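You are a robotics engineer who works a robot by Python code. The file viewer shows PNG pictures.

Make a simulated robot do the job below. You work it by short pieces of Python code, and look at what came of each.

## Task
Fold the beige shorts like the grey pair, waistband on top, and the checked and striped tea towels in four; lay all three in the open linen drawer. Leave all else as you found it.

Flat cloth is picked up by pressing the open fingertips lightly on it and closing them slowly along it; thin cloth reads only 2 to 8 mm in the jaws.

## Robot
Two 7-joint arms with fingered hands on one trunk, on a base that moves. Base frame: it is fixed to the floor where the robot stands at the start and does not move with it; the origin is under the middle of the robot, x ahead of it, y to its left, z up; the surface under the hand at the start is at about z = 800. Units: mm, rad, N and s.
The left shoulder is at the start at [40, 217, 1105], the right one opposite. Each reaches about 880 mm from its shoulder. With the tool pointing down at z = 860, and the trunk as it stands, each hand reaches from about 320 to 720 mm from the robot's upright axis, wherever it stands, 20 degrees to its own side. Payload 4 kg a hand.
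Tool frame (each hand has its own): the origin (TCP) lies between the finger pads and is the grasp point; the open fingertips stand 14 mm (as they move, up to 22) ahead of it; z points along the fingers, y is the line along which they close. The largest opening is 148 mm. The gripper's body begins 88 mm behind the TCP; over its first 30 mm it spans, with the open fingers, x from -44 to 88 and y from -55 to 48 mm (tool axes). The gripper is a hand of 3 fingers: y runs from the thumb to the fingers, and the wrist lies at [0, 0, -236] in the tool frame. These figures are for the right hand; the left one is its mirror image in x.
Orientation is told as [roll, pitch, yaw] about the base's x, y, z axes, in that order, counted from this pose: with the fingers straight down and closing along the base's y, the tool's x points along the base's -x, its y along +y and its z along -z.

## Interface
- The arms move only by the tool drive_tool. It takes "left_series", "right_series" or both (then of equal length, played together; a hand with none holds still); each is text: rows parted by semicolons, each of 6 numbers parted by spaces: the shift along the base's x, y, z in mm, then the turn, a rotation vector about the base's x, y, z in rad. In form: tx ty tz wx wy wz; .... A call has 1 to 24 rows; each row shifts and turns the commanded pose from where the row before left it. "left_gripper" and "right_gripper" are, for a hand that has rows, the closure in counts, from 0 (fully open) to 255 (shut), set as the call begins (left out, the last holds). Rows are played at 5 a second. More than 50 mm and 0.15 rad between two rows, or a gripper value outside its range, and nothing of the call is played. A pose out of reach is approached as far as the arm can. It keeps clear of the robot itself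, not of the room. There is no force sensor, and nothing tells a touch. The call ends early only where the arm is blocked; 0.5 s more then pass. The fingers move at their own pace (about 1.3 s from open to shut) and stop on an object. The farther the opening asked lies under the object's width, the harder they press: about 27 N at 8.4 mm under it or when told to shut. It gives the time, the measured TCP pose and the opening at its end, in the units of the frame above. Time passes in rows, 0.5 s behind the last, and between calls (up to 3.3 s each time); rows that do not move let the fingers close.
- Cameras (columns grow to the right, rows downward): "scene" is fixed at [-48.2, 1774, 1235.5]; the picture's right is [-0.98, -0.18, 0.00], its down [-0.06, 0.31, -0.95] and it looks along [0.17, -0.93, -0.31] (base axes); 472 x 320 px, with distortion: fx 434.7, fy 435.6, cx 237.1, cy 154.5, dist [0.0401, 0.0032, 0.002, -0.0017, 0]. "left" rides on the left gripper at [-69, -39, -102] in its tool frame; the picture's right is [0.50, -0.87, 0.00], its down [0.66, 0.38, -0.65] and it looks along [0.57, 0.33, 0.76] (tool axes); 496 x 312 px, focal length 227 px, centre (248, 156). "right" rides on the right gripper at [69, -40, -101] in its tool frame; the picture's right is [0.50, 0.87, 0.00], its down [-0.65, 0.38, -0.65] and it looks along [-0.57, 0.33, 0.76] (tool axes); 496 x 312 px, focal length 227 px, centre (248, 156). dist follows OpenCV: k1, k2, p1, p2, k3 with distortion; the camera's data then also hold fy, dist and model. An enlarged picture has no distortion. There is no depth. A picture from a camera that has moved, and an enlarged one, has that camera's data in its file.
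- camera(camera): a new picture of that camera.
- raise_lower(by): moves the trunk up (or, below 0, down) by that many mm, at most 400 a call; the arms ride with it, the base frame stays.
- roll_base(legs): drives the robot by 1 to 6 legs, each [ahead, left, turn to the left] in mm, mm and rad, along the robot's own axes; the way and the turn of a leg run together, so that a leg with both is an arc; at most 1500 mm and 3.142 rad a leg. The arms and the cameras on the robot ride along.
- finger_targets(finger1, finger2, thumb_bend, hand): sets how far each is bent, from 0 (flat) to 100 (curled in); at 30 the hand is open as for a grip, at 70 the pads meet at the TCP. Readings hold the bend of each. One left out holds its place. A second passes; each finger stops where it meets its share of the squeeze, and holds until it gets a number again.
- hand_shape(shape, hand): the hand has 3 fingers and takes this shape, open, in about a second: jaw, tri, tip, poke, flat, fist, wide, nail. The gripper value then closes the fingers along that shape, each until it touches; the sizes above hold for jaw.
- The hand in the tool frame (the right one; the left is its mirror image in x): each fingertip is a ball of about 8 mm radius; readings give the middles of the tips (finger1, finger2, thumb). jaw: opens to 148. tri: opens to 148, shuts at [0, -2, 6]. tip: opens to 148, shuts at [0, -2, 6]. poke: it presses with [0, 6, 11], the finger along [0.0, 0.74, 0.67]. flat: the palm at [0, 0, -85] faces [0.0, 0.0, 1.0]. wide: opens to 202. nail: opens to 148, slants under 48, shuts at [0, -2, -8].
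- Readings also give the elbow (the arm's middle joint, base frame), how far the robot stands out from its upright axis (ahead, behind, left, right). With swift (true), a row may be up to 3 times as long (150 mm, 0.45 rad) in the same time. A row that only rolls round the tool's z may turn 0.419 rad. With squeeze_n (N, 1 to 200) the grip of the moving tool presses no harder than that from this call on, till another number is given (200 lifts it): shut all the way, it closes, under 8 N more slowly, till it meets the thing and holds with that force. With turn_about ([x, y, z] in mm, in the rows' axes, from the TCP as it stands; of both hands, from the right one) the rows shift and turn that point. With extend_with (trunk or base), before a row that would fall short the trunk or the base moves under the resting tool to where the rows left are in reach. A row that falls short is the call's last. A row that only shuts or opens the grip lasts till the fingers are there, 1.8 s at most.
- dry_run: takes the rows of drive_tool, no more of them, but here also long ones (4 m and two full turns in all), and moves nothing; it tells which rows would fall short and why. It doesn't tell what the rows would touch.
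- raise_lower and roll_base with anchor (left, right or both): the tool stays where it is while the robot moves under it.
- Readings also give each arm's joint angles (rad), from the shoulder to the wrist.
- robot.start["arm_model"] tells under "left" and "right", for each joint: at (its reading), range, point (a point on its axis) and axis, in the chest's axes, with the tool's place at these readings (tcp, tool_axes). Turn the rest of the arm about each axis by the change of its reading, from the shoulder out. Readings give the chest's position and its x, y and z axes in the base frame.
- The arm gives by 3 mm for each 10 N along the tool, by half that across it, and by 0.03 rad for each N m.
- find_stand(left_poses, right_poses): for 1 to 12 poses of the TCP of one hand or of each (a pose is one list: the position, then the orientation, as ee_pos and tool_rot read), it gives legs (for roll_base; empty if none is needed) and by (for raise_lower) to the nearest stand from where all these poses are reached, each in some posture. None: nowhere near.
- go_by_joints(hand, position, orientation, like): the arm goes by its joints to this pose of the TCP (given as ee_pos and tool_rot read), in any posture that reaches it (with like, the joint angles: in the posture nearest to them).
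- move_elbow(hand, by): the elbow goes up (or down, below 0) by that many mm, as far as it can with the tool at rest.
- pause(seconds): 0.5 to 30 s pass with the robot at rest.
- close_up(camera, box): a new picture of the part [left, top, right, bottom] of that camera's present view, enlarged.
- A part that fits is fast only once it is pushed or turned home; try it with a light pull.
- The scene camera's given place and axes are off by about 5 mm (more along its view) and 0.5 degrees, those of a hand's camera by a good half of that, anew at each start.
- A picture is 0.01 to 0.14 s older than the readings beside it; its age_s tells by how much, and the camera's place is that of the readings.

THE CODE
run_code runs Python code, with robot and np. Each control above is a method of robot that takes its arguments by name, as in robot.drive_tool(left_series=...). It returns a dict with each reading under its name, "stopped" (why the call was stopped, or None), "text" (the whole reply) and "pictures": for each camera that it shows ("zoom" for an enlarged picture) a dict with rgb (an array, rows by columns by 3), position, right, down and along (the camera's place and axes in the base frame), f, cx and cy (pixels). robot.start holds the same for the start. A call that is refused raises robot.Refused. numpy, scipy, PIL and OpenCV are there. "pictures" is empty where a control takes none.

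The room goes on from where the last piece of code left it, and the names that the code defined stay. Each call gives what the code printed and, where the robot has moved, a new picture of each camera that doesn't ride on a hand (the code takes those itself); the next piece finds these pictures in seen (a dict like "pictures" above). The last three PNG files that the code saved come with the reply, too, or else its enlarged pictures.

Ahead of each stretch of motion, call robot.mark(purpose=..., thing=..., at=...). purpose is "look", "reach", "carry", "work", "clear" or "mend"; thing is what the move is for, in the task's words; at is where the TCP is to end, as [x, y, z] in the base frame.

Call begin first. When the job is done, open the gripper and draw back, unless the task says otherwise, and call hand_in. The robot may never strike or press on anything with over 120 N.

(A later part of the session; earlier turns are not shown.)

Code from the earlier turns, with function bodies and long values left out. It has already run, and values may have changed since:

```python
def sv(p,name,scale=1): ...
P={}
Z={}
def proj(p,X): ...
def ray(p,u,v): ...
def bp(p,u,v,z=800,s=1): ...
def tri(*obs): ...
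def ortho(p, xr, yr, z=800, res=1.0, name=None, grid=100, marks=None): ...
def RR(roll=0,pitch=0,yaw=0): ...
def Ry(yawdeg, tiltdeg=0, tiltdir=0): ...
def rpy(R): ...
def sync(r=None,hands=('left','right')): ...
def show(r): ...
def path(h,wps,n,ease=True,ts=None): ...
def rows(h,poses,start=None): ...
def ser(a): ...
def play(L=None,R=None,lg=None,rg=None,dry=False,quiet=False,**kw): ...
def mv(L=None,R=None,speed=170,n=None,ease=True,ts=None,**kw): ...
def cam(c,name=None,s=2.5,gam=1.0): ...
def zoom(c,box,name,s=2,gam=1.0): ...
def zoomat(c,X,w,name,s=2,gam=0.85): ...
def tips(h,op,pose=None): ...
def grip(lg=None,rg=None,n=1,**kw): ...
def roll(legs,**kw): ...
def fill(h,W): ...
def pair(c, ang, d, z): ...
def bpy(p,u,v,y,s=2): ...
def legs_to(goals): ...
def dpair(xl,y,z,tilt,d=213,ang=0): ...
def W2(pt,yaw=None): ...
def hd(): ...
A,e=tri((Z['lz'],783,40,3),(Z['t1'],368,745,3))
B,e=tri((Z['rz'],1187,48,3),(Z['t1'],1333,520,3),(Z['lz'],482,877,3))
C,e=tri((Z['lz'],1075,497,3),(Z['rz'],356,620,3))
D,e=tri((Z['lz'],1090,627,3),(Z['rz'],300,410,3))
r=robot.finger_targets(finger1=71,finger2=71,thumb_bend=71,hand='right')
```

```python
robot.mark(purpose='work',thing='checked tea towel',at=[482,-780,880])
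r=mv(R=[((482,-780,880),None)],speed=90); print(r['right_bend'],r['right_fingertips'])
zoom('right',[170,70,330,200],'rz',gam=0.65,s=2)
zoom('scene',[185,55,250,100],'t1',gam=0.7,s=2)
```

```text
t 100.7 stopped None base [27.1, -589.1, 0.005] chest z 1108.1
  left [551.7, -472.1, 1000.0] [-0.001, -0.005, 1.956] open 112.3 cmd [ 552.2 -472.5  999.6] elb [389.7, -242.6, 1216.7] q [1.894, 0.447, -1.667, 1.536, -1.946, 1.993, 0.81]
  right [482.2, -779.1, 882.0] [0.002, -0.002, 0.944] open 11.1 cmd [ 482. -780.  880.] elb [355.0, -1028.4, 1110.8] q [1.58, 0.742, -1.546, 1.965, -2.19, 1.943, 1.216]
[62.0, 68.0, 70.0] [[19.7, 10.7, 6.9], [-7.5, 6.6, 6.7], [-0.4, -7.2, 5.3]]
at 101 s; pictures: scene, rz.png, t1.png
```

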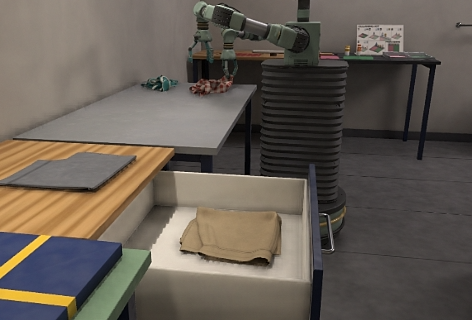

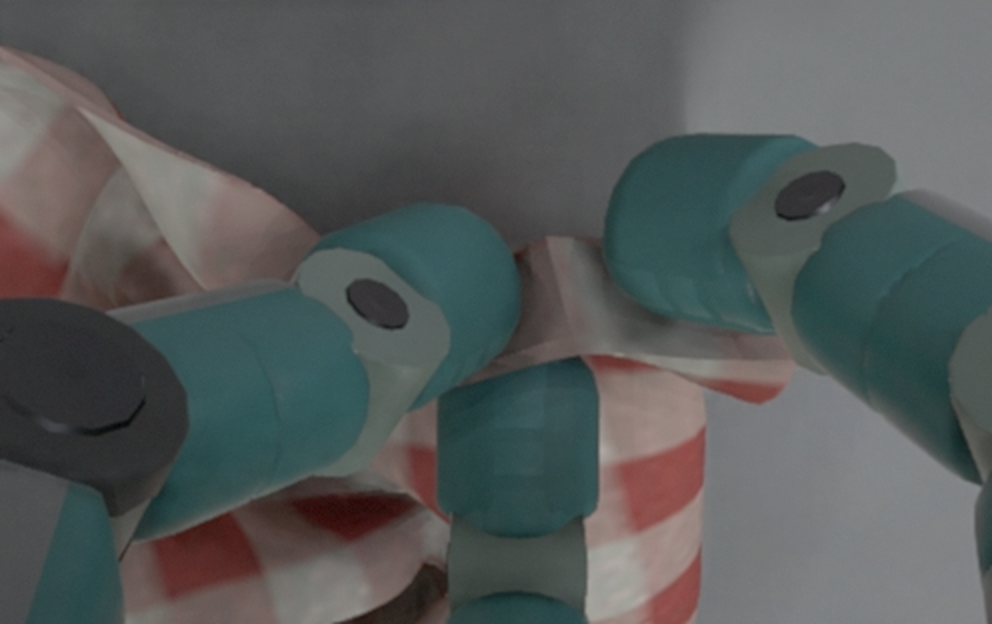

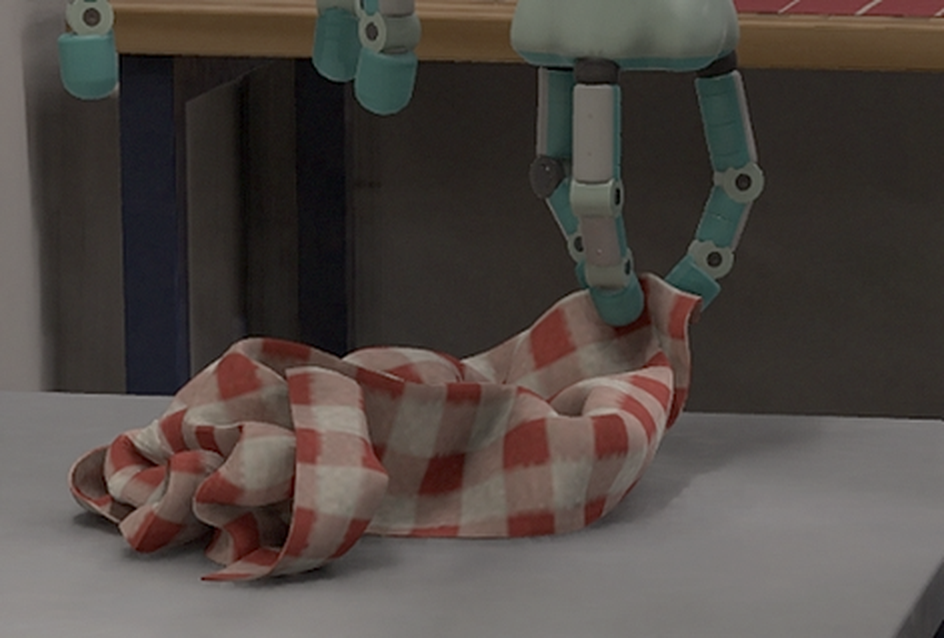

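```python
def rl(by,**kw):
    r=robot.raise_lower(by=by,**kw); sync(r); show(r); return r
r=robot.finger_targets(finger1=70,hand='right'); print(r['right_bend'],r['right_fingertips'])
robot.mark(purpose='work',thing='checked tea towel',at=[500,-690,1390])
r=rl(190)
WR=[((495,-725,1230),Ry(100)),((500,-690,1390),Ry(150))]
WL=[((530,-450,1165),Ry(100,35,-90)),((500,-470,1110),Ry(90,75,-90))]
mv(L=WL,R=WR,dry=True,speed=150)
```

```text
[67.0, 68.0, 70.0] [[11.3, 6.4, 8.2], [-9.1, 5.5, 6.8], [0.4, -8.3, 5.2]]
t 104.5 stopped None base [27.1, -589.1, 0.005] chest z 1300.0
  left [552.6, -471.7, 1189.3] [-0.001, -0.005, 1.956] open 112.3 cmd [ 552.6 -471.7 1189.3] elb [390.5, -241.9, 1403.7] q [1.892, 0.449, -1.669, 1.541, -1.946, 1.991, 0.813]
  right [484.0, -781.6, 1069.4] [0.002, 0.0, 0.944] open 3.1 cmd [ 484.  -781.6 1069.4] elb [353.1, -1031.4, 1300.9] q [1.578, 0.745, -1.55, 1.967, -2.19, 1.939, 1.218]
every row is in reach
left fingertips at the last pose, as now bent (base frame): [[468.0, -462.0, 1056.0], [467.0, -491.0, 1164.0], [563.0, -477.0, 1110.0]]
right fingertips at the last pose, as now bent (base frame): [[505.0, -699.0, 1384.0], [488.0, -689.0, 1385.0], [503.0, -682.0, 1386.0]]
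at 105 s; pictures: scene
```

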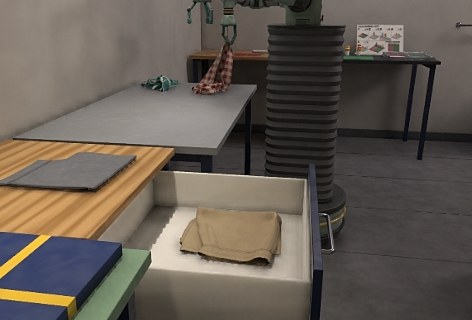

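```python
r=mv(R=WR,speed=150); print(r['right_bend'])
zoom('scene',[130,0,290,110],'t1',gam=0.7,s=3)
cam('left','left.png',2.5,0.7);cam('right','right.png',2,0.7)
```

```text
t 109.7 stopped None base [27.1, -589.1, 0.005] chest z 1299.0
  left [553.4, -471.0, 1190.5] [-0.001, -0.005, 1.956] open 112.3 cmd [ 552.6 -471.7 1189.3] elb [391.3, -239.7, 1406.1] q [1.894, 0.449, -1.667, 1.539, -1.946, 1.993, 0.812]
  right [496.3, -688.6, 1391.3] [-0.002, -0.002, 2.612] open 3.2 cmd [ 500. -690. 1390.] elb [328.7, -897.2, 1537.8] q [2.327, 0.335, -1.747, 1.3, -1.756, 2.318, -0.902]
[67.0, 68.0, 70.0]
at 111 s; pictures: scene, t1.png, left.png, right.png
```

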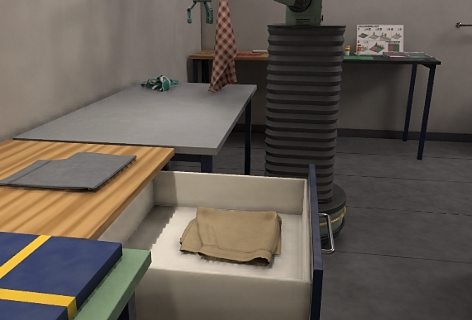

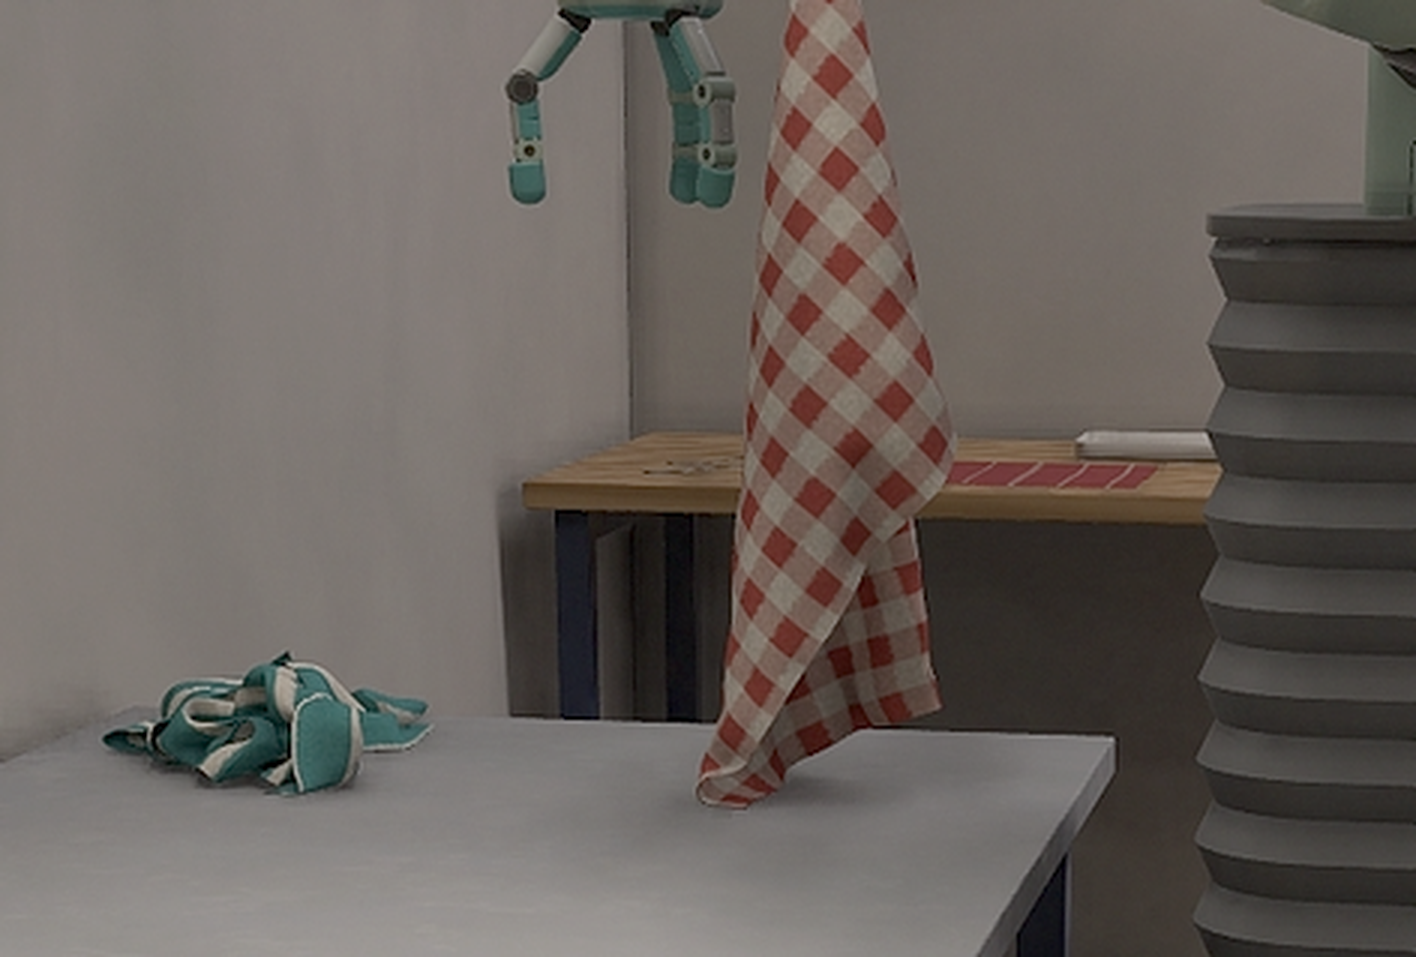

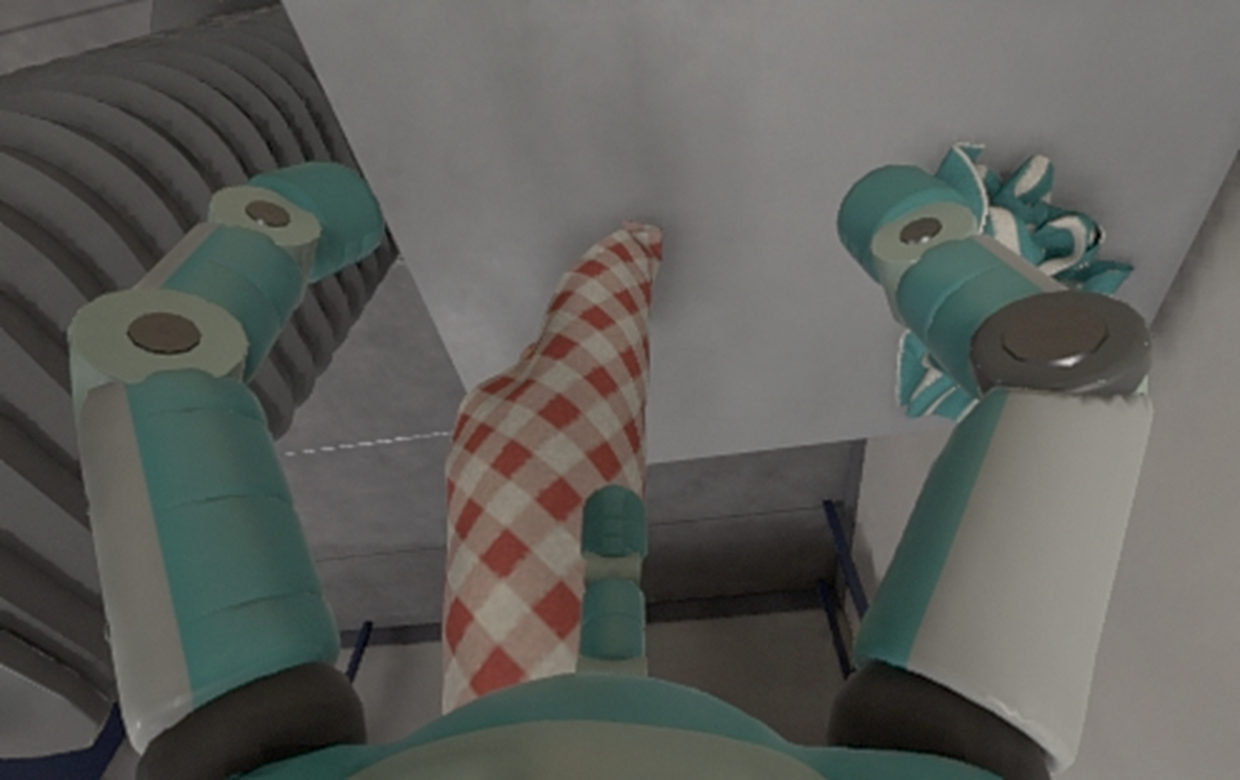

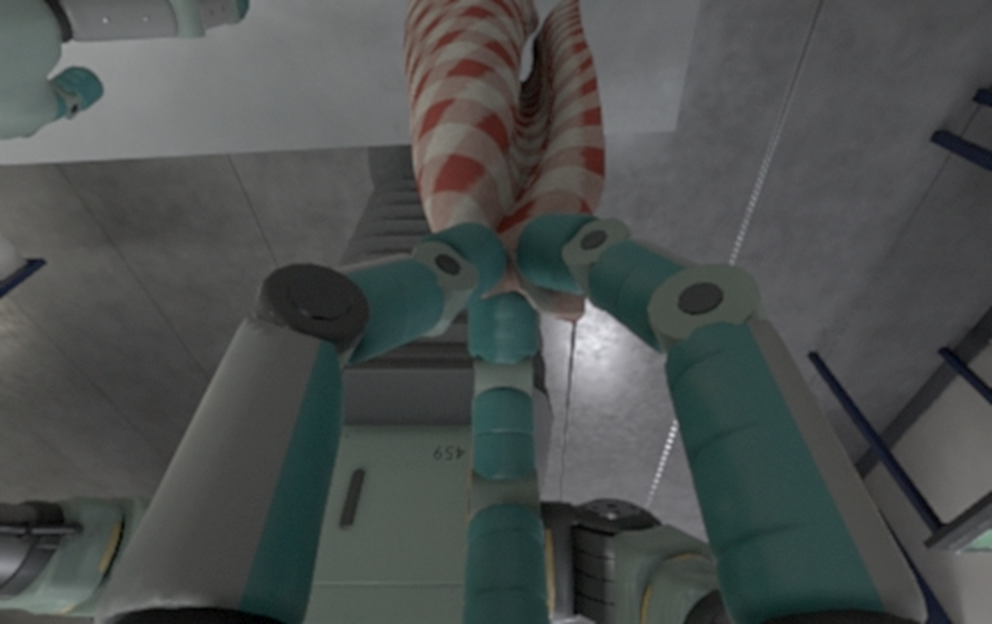

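```python
print('A',bpy(Z['t1'],940,708,-720,3),'wrap',bpy(Z['t1'],955,450,-680,3),'D',bp(Z['t1'],735,808,800,3))
robot.mark(purpose='work',thing='checked tea towel',at=[500,-690,1415])
r=mv(R=[((500,-690,1412),Ry(125)),((500,-690,1415),Ry(40))],n=18); print(r['right_bend'])
zoom('scene',[160,0,290,100],'t1',gam=0.7,s=3)
cam('left','left.png',2.5,0.7);cam('right','right.png',2,0.7)
```

```text
A [ 417.66366165 -720.          848.12378069] wrap [ 400.35612529 -680.         1019.55731635] D [ 528.02830845 -592.60573118  800.        ]
t 115.0 stopped None base [27.1, -589.1, 0.005] chest z 1298.6
  left [553.5, -470.9, 1190.5] [-0.001, -0.005, 1.956] open 112.3 cmd [ 552.6 -471.7 1189.3] elb [391.3, -239.7, 1406.1] q [1.895, 0.449, -1.669, 1.539, -1.944, 1.993, 0.812]
  right [498.0, -689.4, 1417.3] [0.001, 0.003, 0.698] open 2.9 cmd [ 500. -690. 1415.] elb [327.7, -887.1, 1538.8] q [2.313, 0.302, -1.66, 1.196, -1.943, 2.522, 0.852]
[67.0, 68.0, 70.0]
at 116 s; pictures: scene, t1.png, left.png, right.png
```

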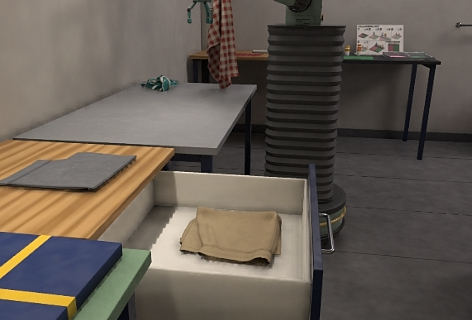

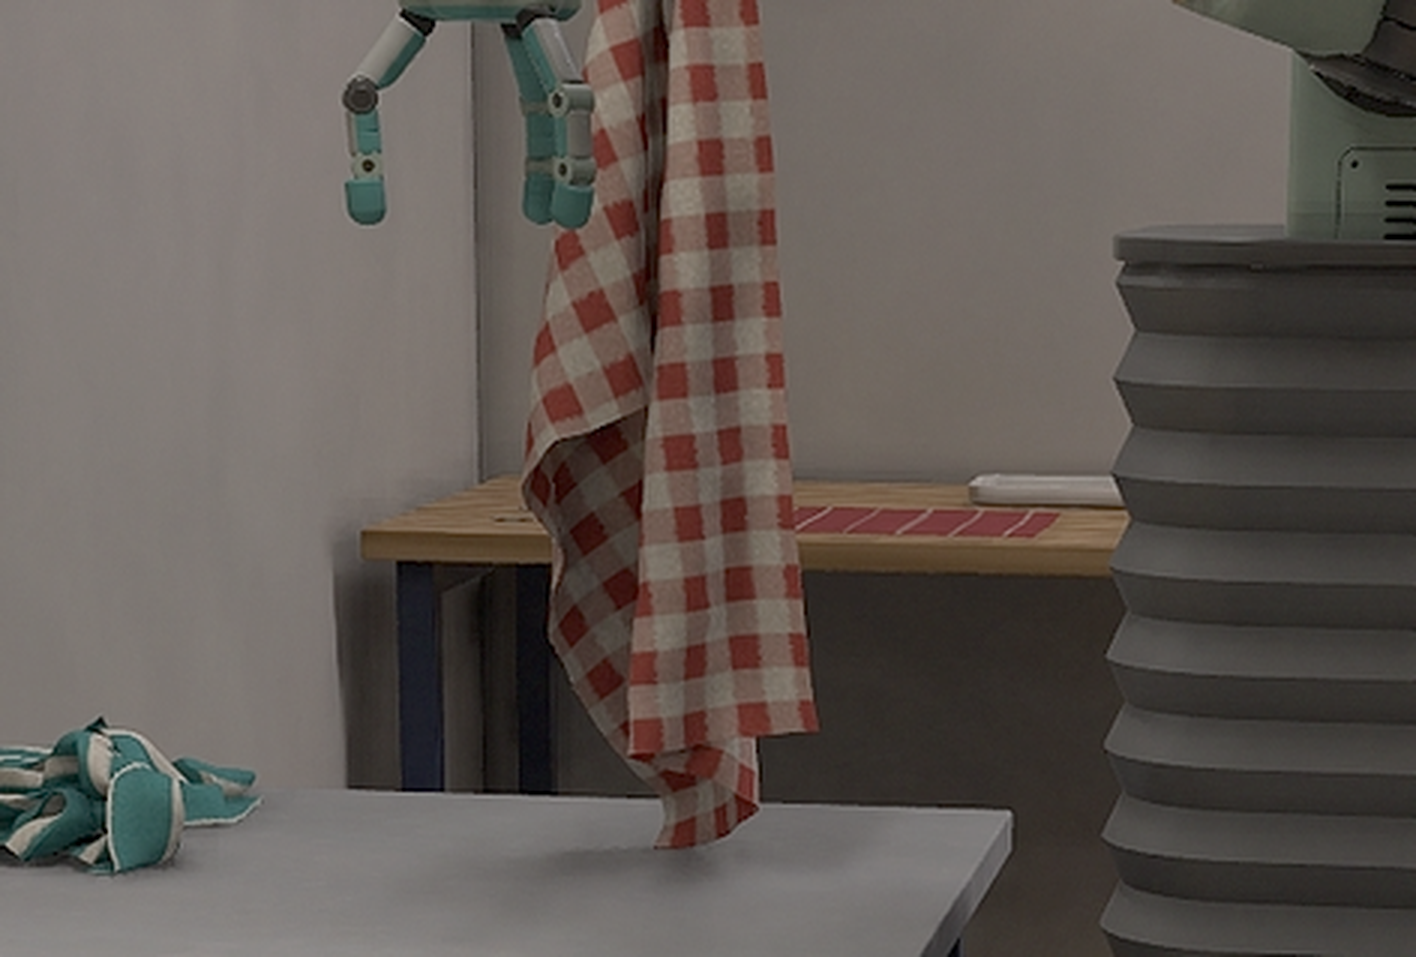

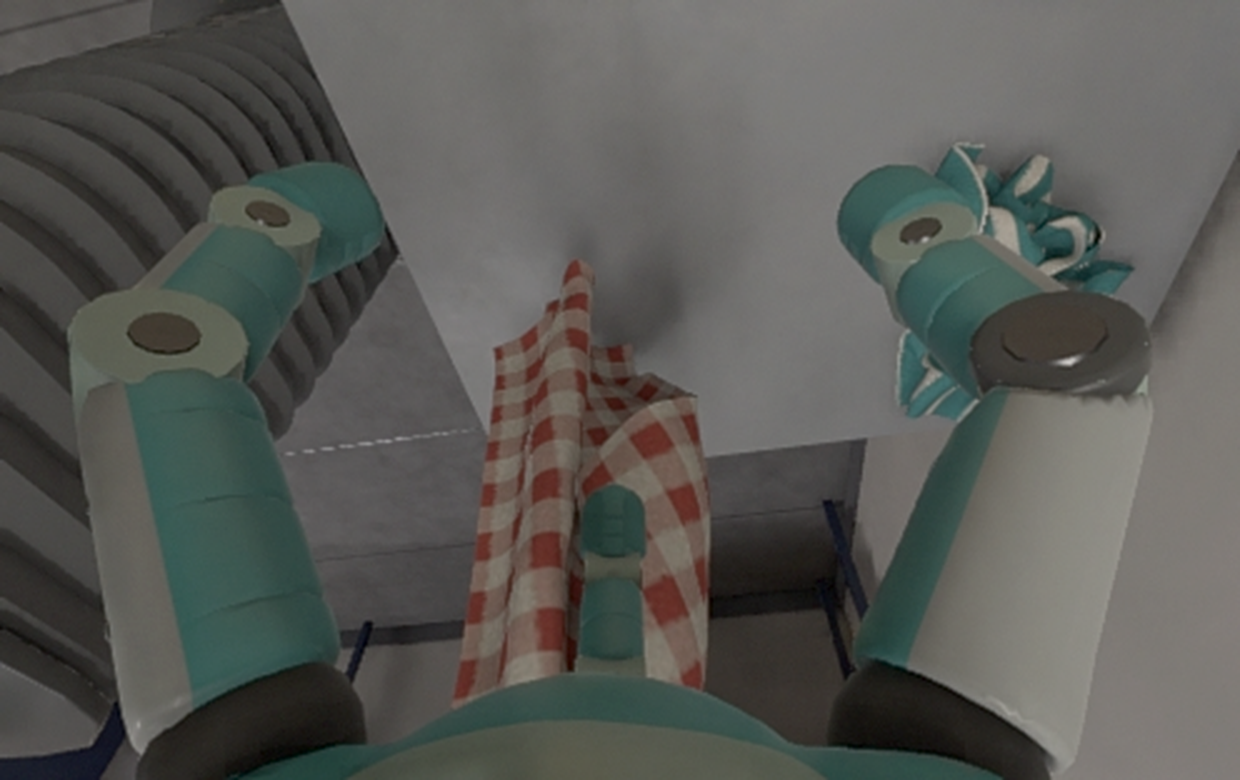

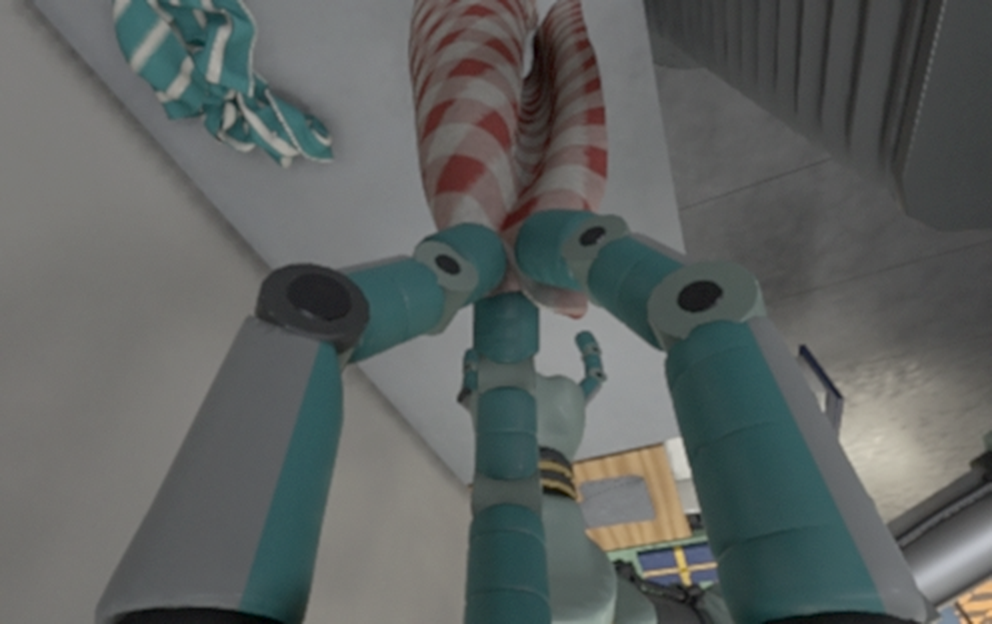

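```python
print('A',tri((Z['t1'],818,730,3),(P['left'],495,347,2.5)))
print('flute tip',tri((Z['t1'],632,755,3),(P['left'],575,260,2.5)))
print('D',tri((Z['t1'],655,848,3),(P['left'],630,345,2.5)))
zoom('left',[160,90,300,290],'lz',gam=0.7,s=3)
```

```text
A (array([ 411.25264057, -674.59396629,  883.35953602]), [1.3, 1.3])
flute tip (array([ 502.23594028, -600.81293354,  878.58507238]), [3.9, 3.9])
D (array([ 525.88836167, -749.28529412,  798.25258686]), [1.0, 1.0])
at 119 s; pictures: lz.png
```

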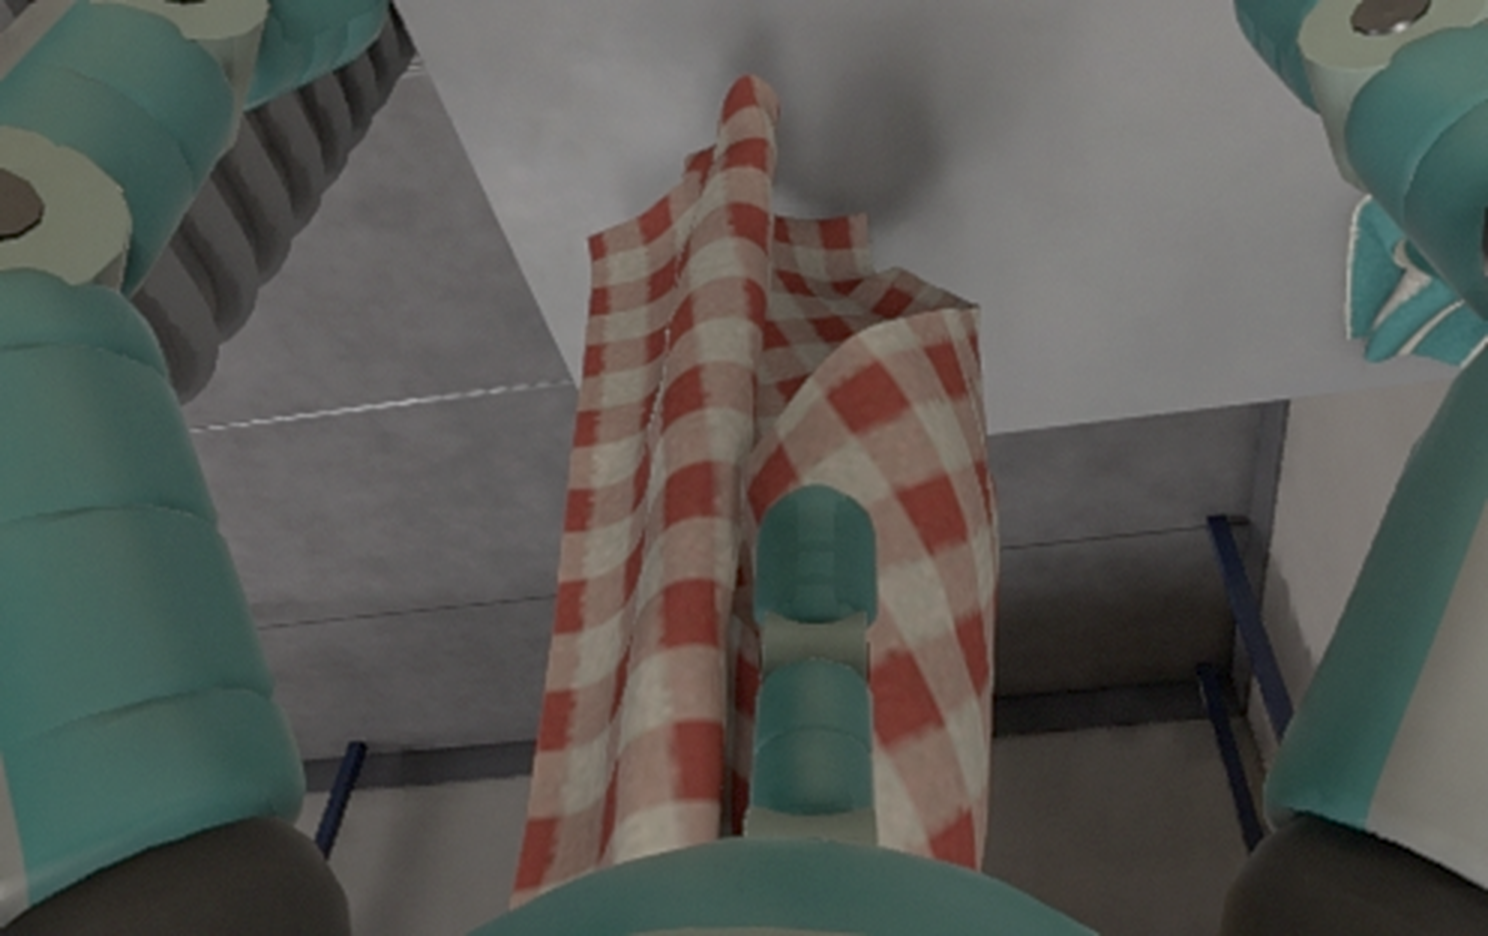

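```python
robot.mark(purpose='work',thing='checked tea towel',at=[545,-740,1490])
WR=[((520,-712,1455),Ry(0,15,90)),((545,-740,1490),Ry(-42,35,90))]
WL=[((520,-455,1110),Ry(118,35,-53)),((470,-490,1020),Ry(127,72,-53))]
mv(L=WL,R=WR,dry=True,n=20)
```

```text
every row is in reach
left fingertips at the last pose, as now bent (base frame): [[437.0, -501.0, 967.0], [458.0, -529.0, 1073.0], [524.0, -457.0, 1020.0]]
right fingertips at the last pose, as now bent (base frame): [[540.0, -724.0, 1492.0], [554.0, -736.0, 1485.0], [538.0, -740.0, 1484.0]]
at 119 s; pictures: scene
```

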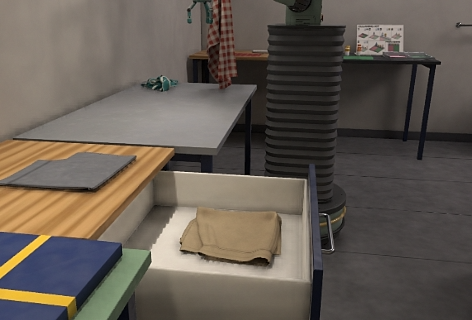

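```python
WL=[((510,-460,1120),Ry(118,35,-53)),((455,-520,1030),Ry(127,72,-53))]
r=mv(L=WL,R=WR,n=20,lg=130)
r=roll(legs_to([(20,-260,0.0)]))
r=robot.pause(seconds=1.0)
zoom('scene',[140,0,290,120],'t1',gam=0.7,s=3)
cam('left','left.png',2.5,0.7)
```

```text
t 123.5 stopped None base [27.1, -589.1, 0.005] chest z 1299.0
  left [455.7, -518.0, 1030.8] [-0.013, 1.254, 2.206] open 72.2 cmd [ 455. -520. 1030.] elb [176.8, -95.5, 1083.1] q [0.401, 0.913, -0.909, 2.339, -2.855, 0.592, 1.864]
  right [543.7, -739.3, 1490.3] [0.479, 0.394, -0.633] open 2.8 cmd [ 545. -740. 1490.] elb [344.8, -938.6, 1497.2] q [2.15, 0.447, -1.258, 0.813, -1.979, 2.56, 2.065]
t 126.7 stopped None base [15.8, -257.1, -0.014] chest z 1299.3
  left [450.5, -191.4, 1032.1] [-0.004, 1.256, 2.209] open 72.2 cmd [ 450.5 -191.4 1032.1] elb [172.5, 234.5, 1083.2] q [0.4, 0.911, -0.909, 2.337, -2.855, 0.592, 1.864]
  right [538.2, -411.1, 1493.0] [0.476, 0.393, -0.641] open 2.8 cmd [ 538.2 -411.1 1493. ] elb [337.4, -606.9, 1493.7] q [2.155, 0.443, -1.265, 0.808, -1.981, 2.566, 2.058]
at 128 s; pictures: scene, t1.png, left.png
```

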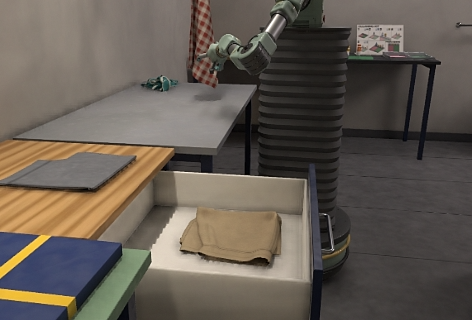

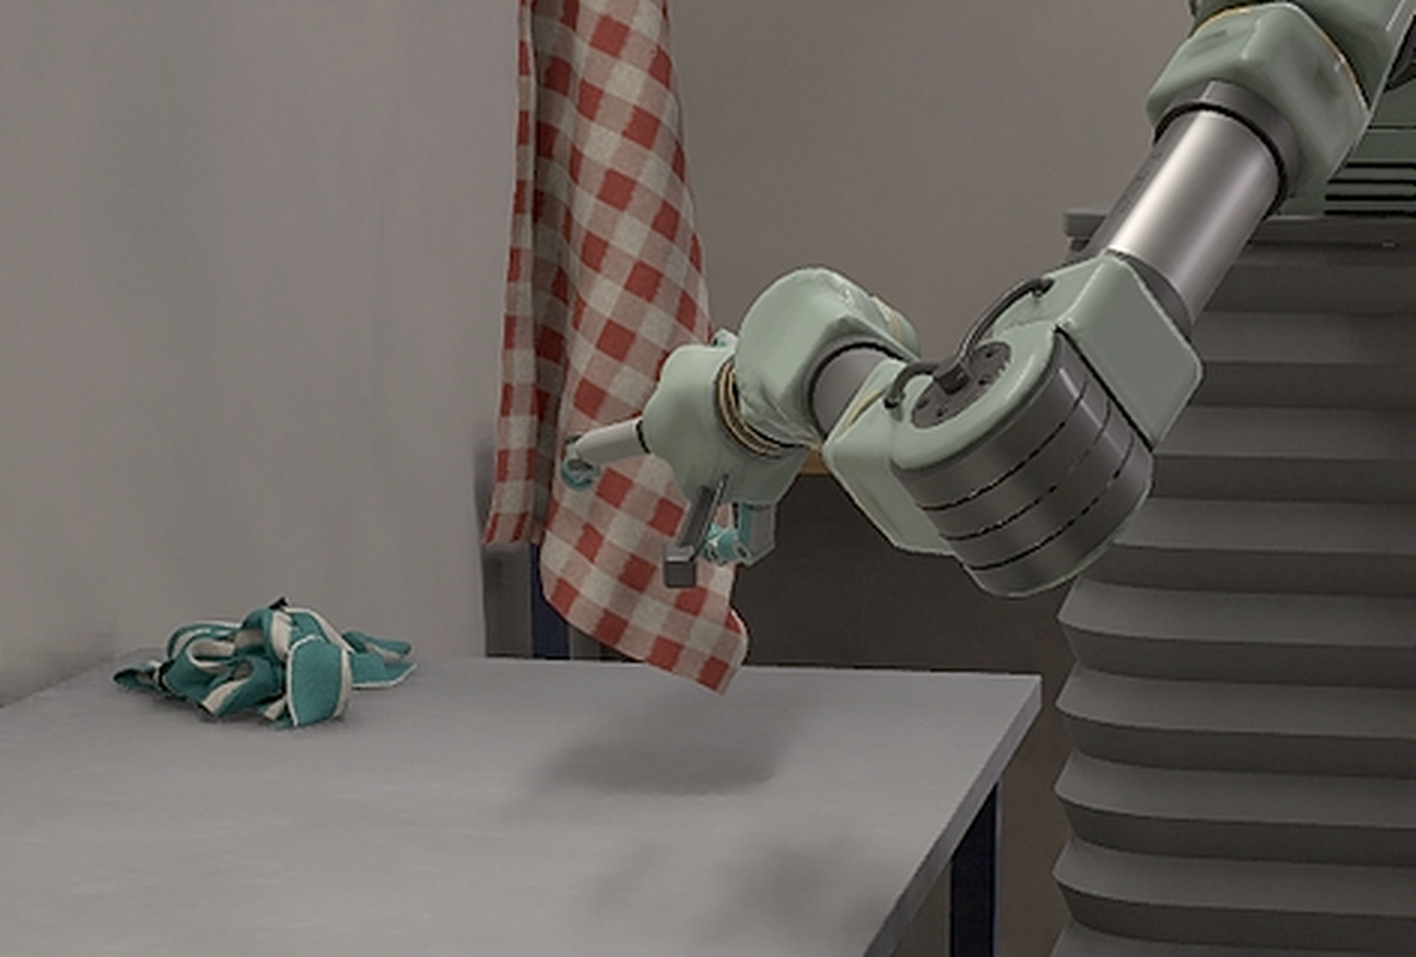

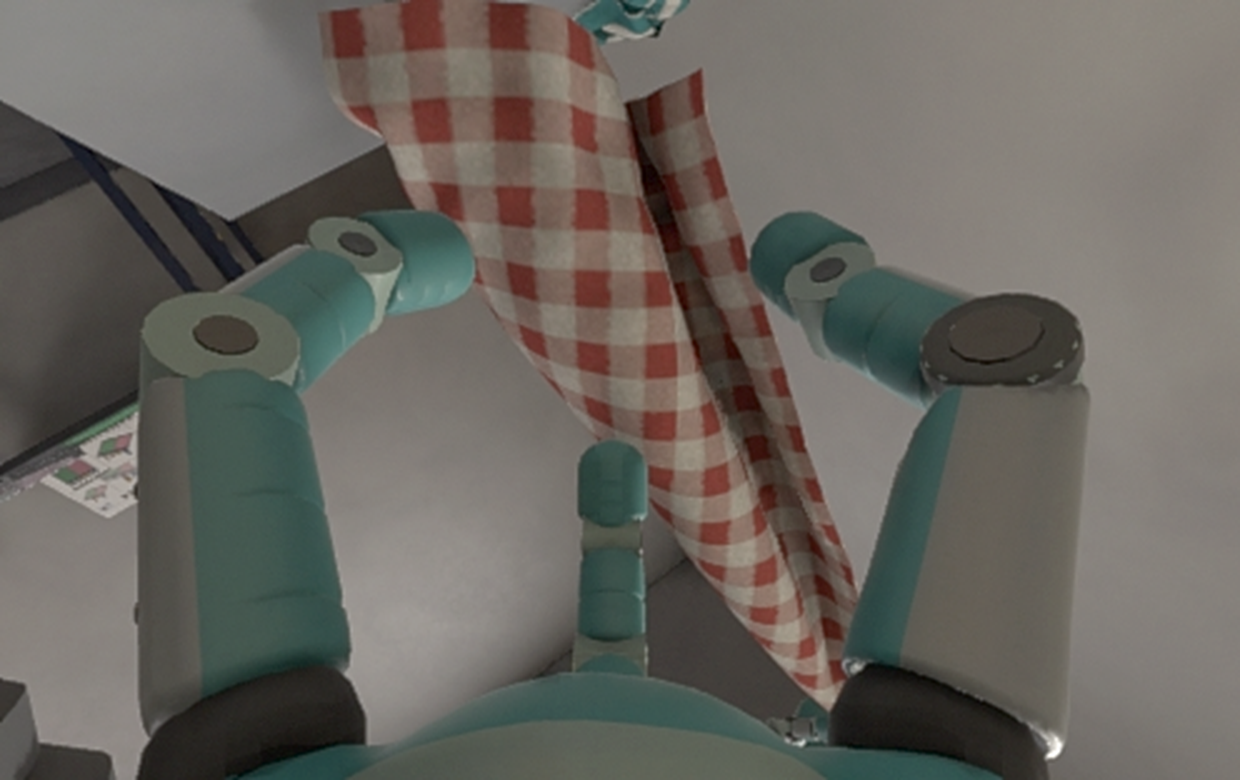

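```python
print('A prev',tri((Z['t1'],484,542,3),(P['left'],702,68,2.5)))
zoom('scene',[165,0,255,95],'t1',gam=0.7,s=3)
zoom('left',[200,0,340,110],'lz',gam=0.7,s=3)
cam('right','right.png',2,0.7)
```

```text
A prev (array([ 586.37397437, -301.40573913,  972.68138734]), [1.2, 1.2])
at 133 s; pictures: t1.png, lz.png, right.png
```

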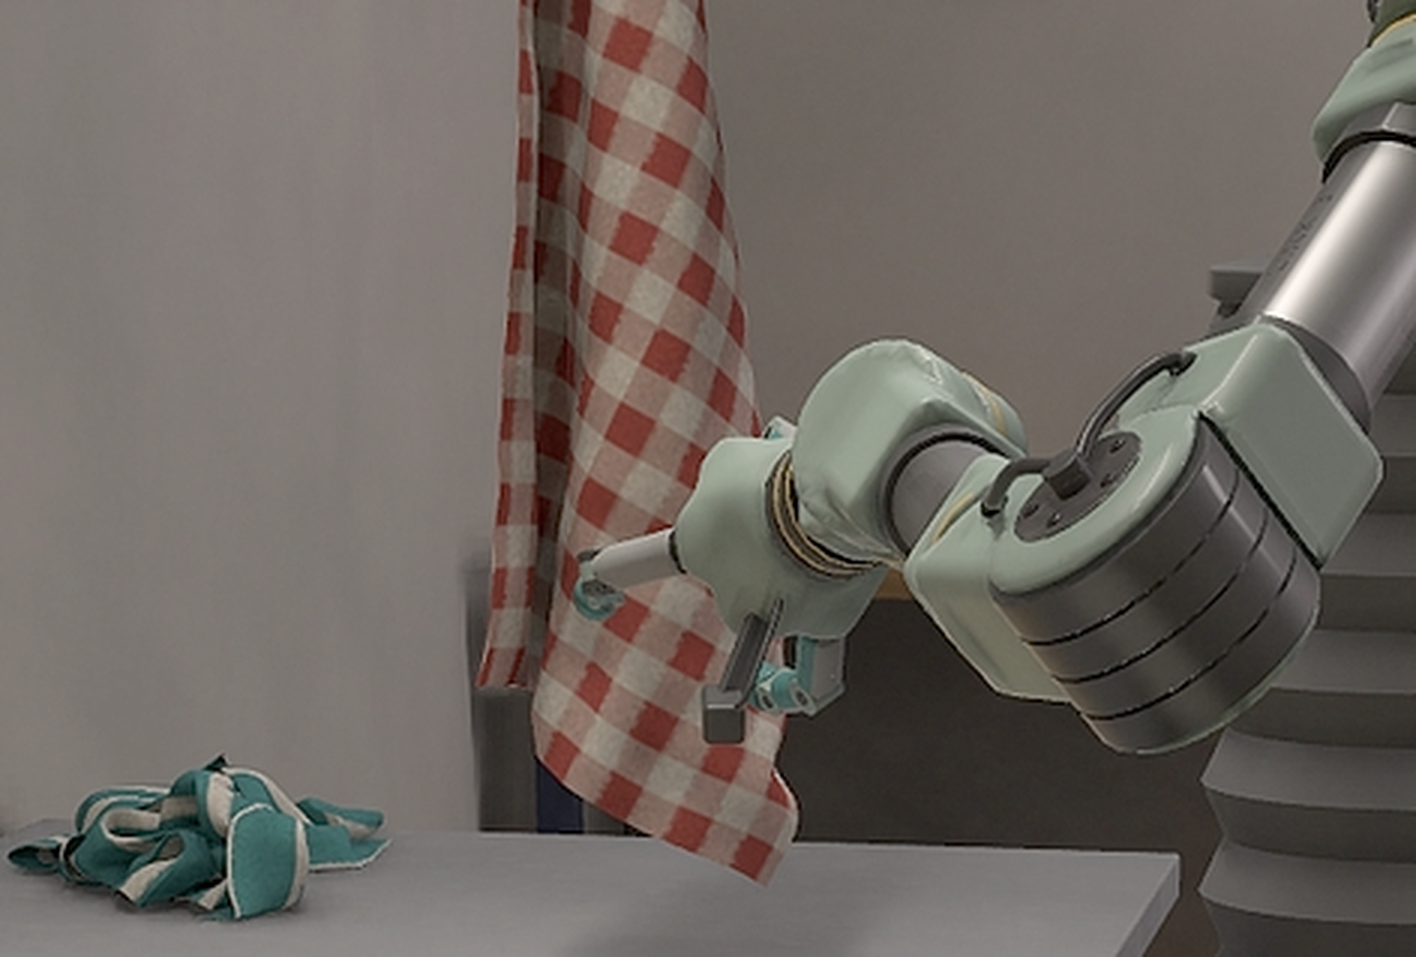

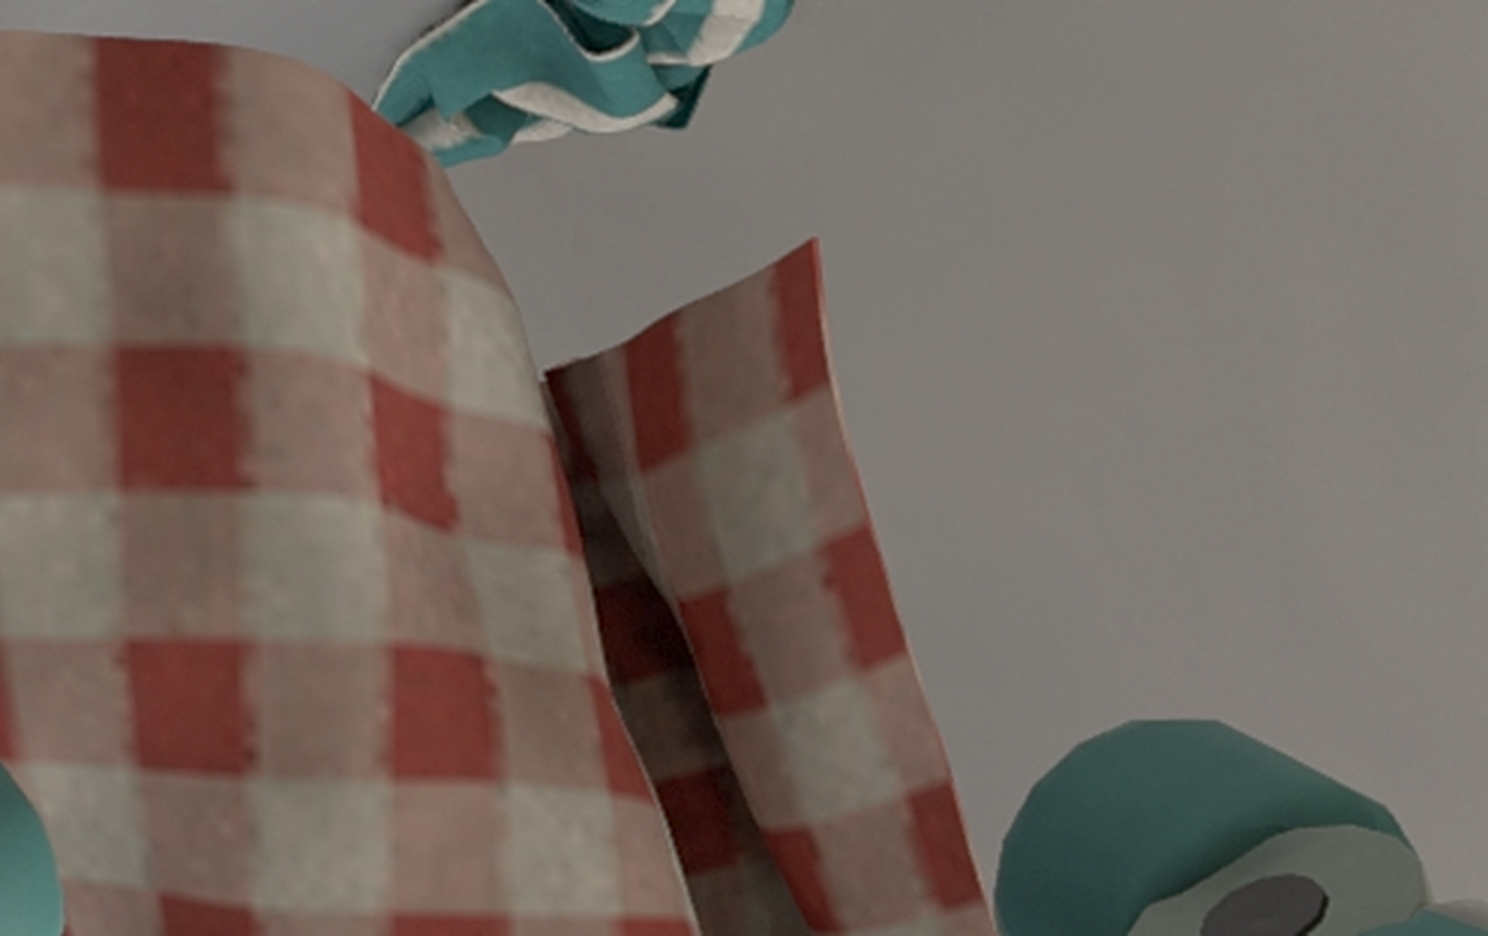

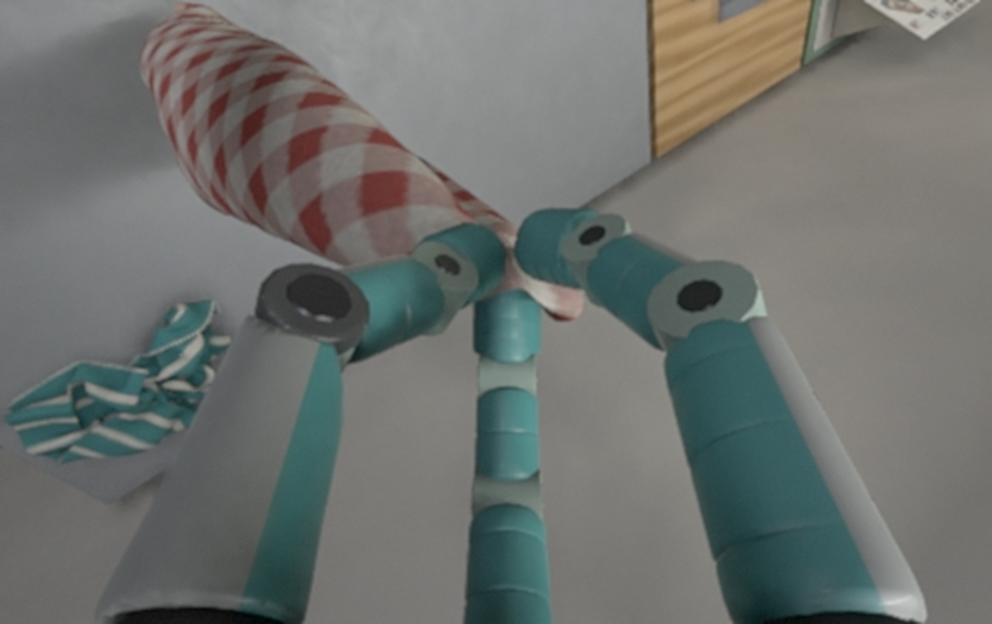

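```python
for n,a,b in [('A',(477,685),(818,238)),('b1',(487,686),(775,263)),('b2',(509,686),(680,315)),('b3',(520,687),(625,345)),('e1',(486,650),(831,385)),('e2',(491,608),(868,523)),('e3',(494,567),(907,655)),('e4',(496,524),(948,780))]:
    X,e=tri((Z['t1'],*a,3),(Z['lz'],*b,3)); print(n,np.round(X,1),e)
```

```text
A [ 586.8 -305.6  972.2] [1.1, 1.1]
b1 [ 583.6 -311.5  971.5] [1.4, 1.4]
b2 [ 577.  -326.9  969.9] [1.6, 1.6]
b3 [ 575.3 -340.3  968.2] [1.9, 1.9]
e1 [ 582.8 -309.9  988.7] [1.2, 1.2]
e2 [ 580.4 -311.9 1007.6] [0.3, 0.3]
e3 [ 579.2 -314.9 1026.4] [0.1, 0.1]
e4 [ 579.  -318.7 1046. ] [0.7, 0.7]
at 133 s; pictures: none, as the robot has not moved
```

```python
cam('left')
for n,a,b in [('m1',(556,765),(585,45)),('m2',(617,805),(512,25)),('m3',(683,838),(425,25)),('m4',(752,862),(345,35))]:
    X,e=tri((Z['t1'],*a,3),(P['left'],*b,2.5)); print(n,np.round(X,1),e)
WL=[((545,-205,1015),Ry(100,75,-80)),((580,-255,1008),Ry(88,76,-92)),((577,-330,991),None)]
mv(L=WL,dry=True,n=20)
```

```text
m1 [ 559.  -338.3  933.2] [4.5, 4.5]
m2 [ 531.8 -344.5  912.6] [4.5, 4.5]
m3 [ 508.7 -384.2  888.2] [2.9, 2.9]
m4 [ 477.4 -405.8  872.2] [1.9, 1.9]
every row is in reach
left fingertips at the last pose, as now bent (base frame): [[555.0, -326.0, 953.0], [554.0, -344.0, 1026.0], [620.0, -337.0, 990.0]]
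at 134 s; pictures: scene
```

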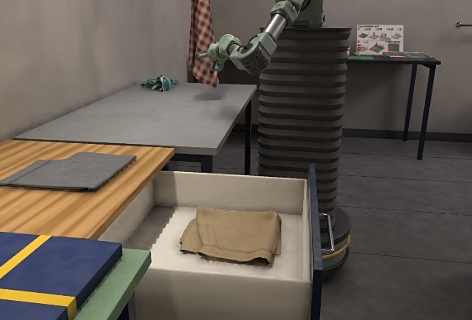

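```python
robot.mark(purpose='reach',thing='checked tea towel',at=[583,-324,991])
WL=[((545,-205,1015),Ry(100,75,-80)),((587,-275,1003),Ry(86,76,-94))]
r=mv(L=WL,lg=188,speed=150)
zoom('scene',[165,20,235,85],'t1',gam=0.7,s=2)
cam('left','left.png',2.5,0.7)
```

```text
t 136.3 stopped None base [15.8, -257.2, -0.014] chest z 1299.1
  left [586.3, -274.7, 999.2] [0.009, 1.325, 1.507] open 39.0 cmd [ 587. -275. 1003.] elb [408.7, 57.7, 1239.5] q [1.464, 0.335, -2.347, 1.065, -2.25, -1.168, 2.721]
  right [538.5, -412.3, 1491.9] [0.476, 0.393, -0.641] open 2.8 cmd [ 538.2 -411.1 1493. ] elb [338.1, -611.7, 1498.0] q [2.155, 0.449, -1.26, 0.82, -1.981, 2.566, 2.066]
at 137 s; pictures: scene, t1.png, left.png
```

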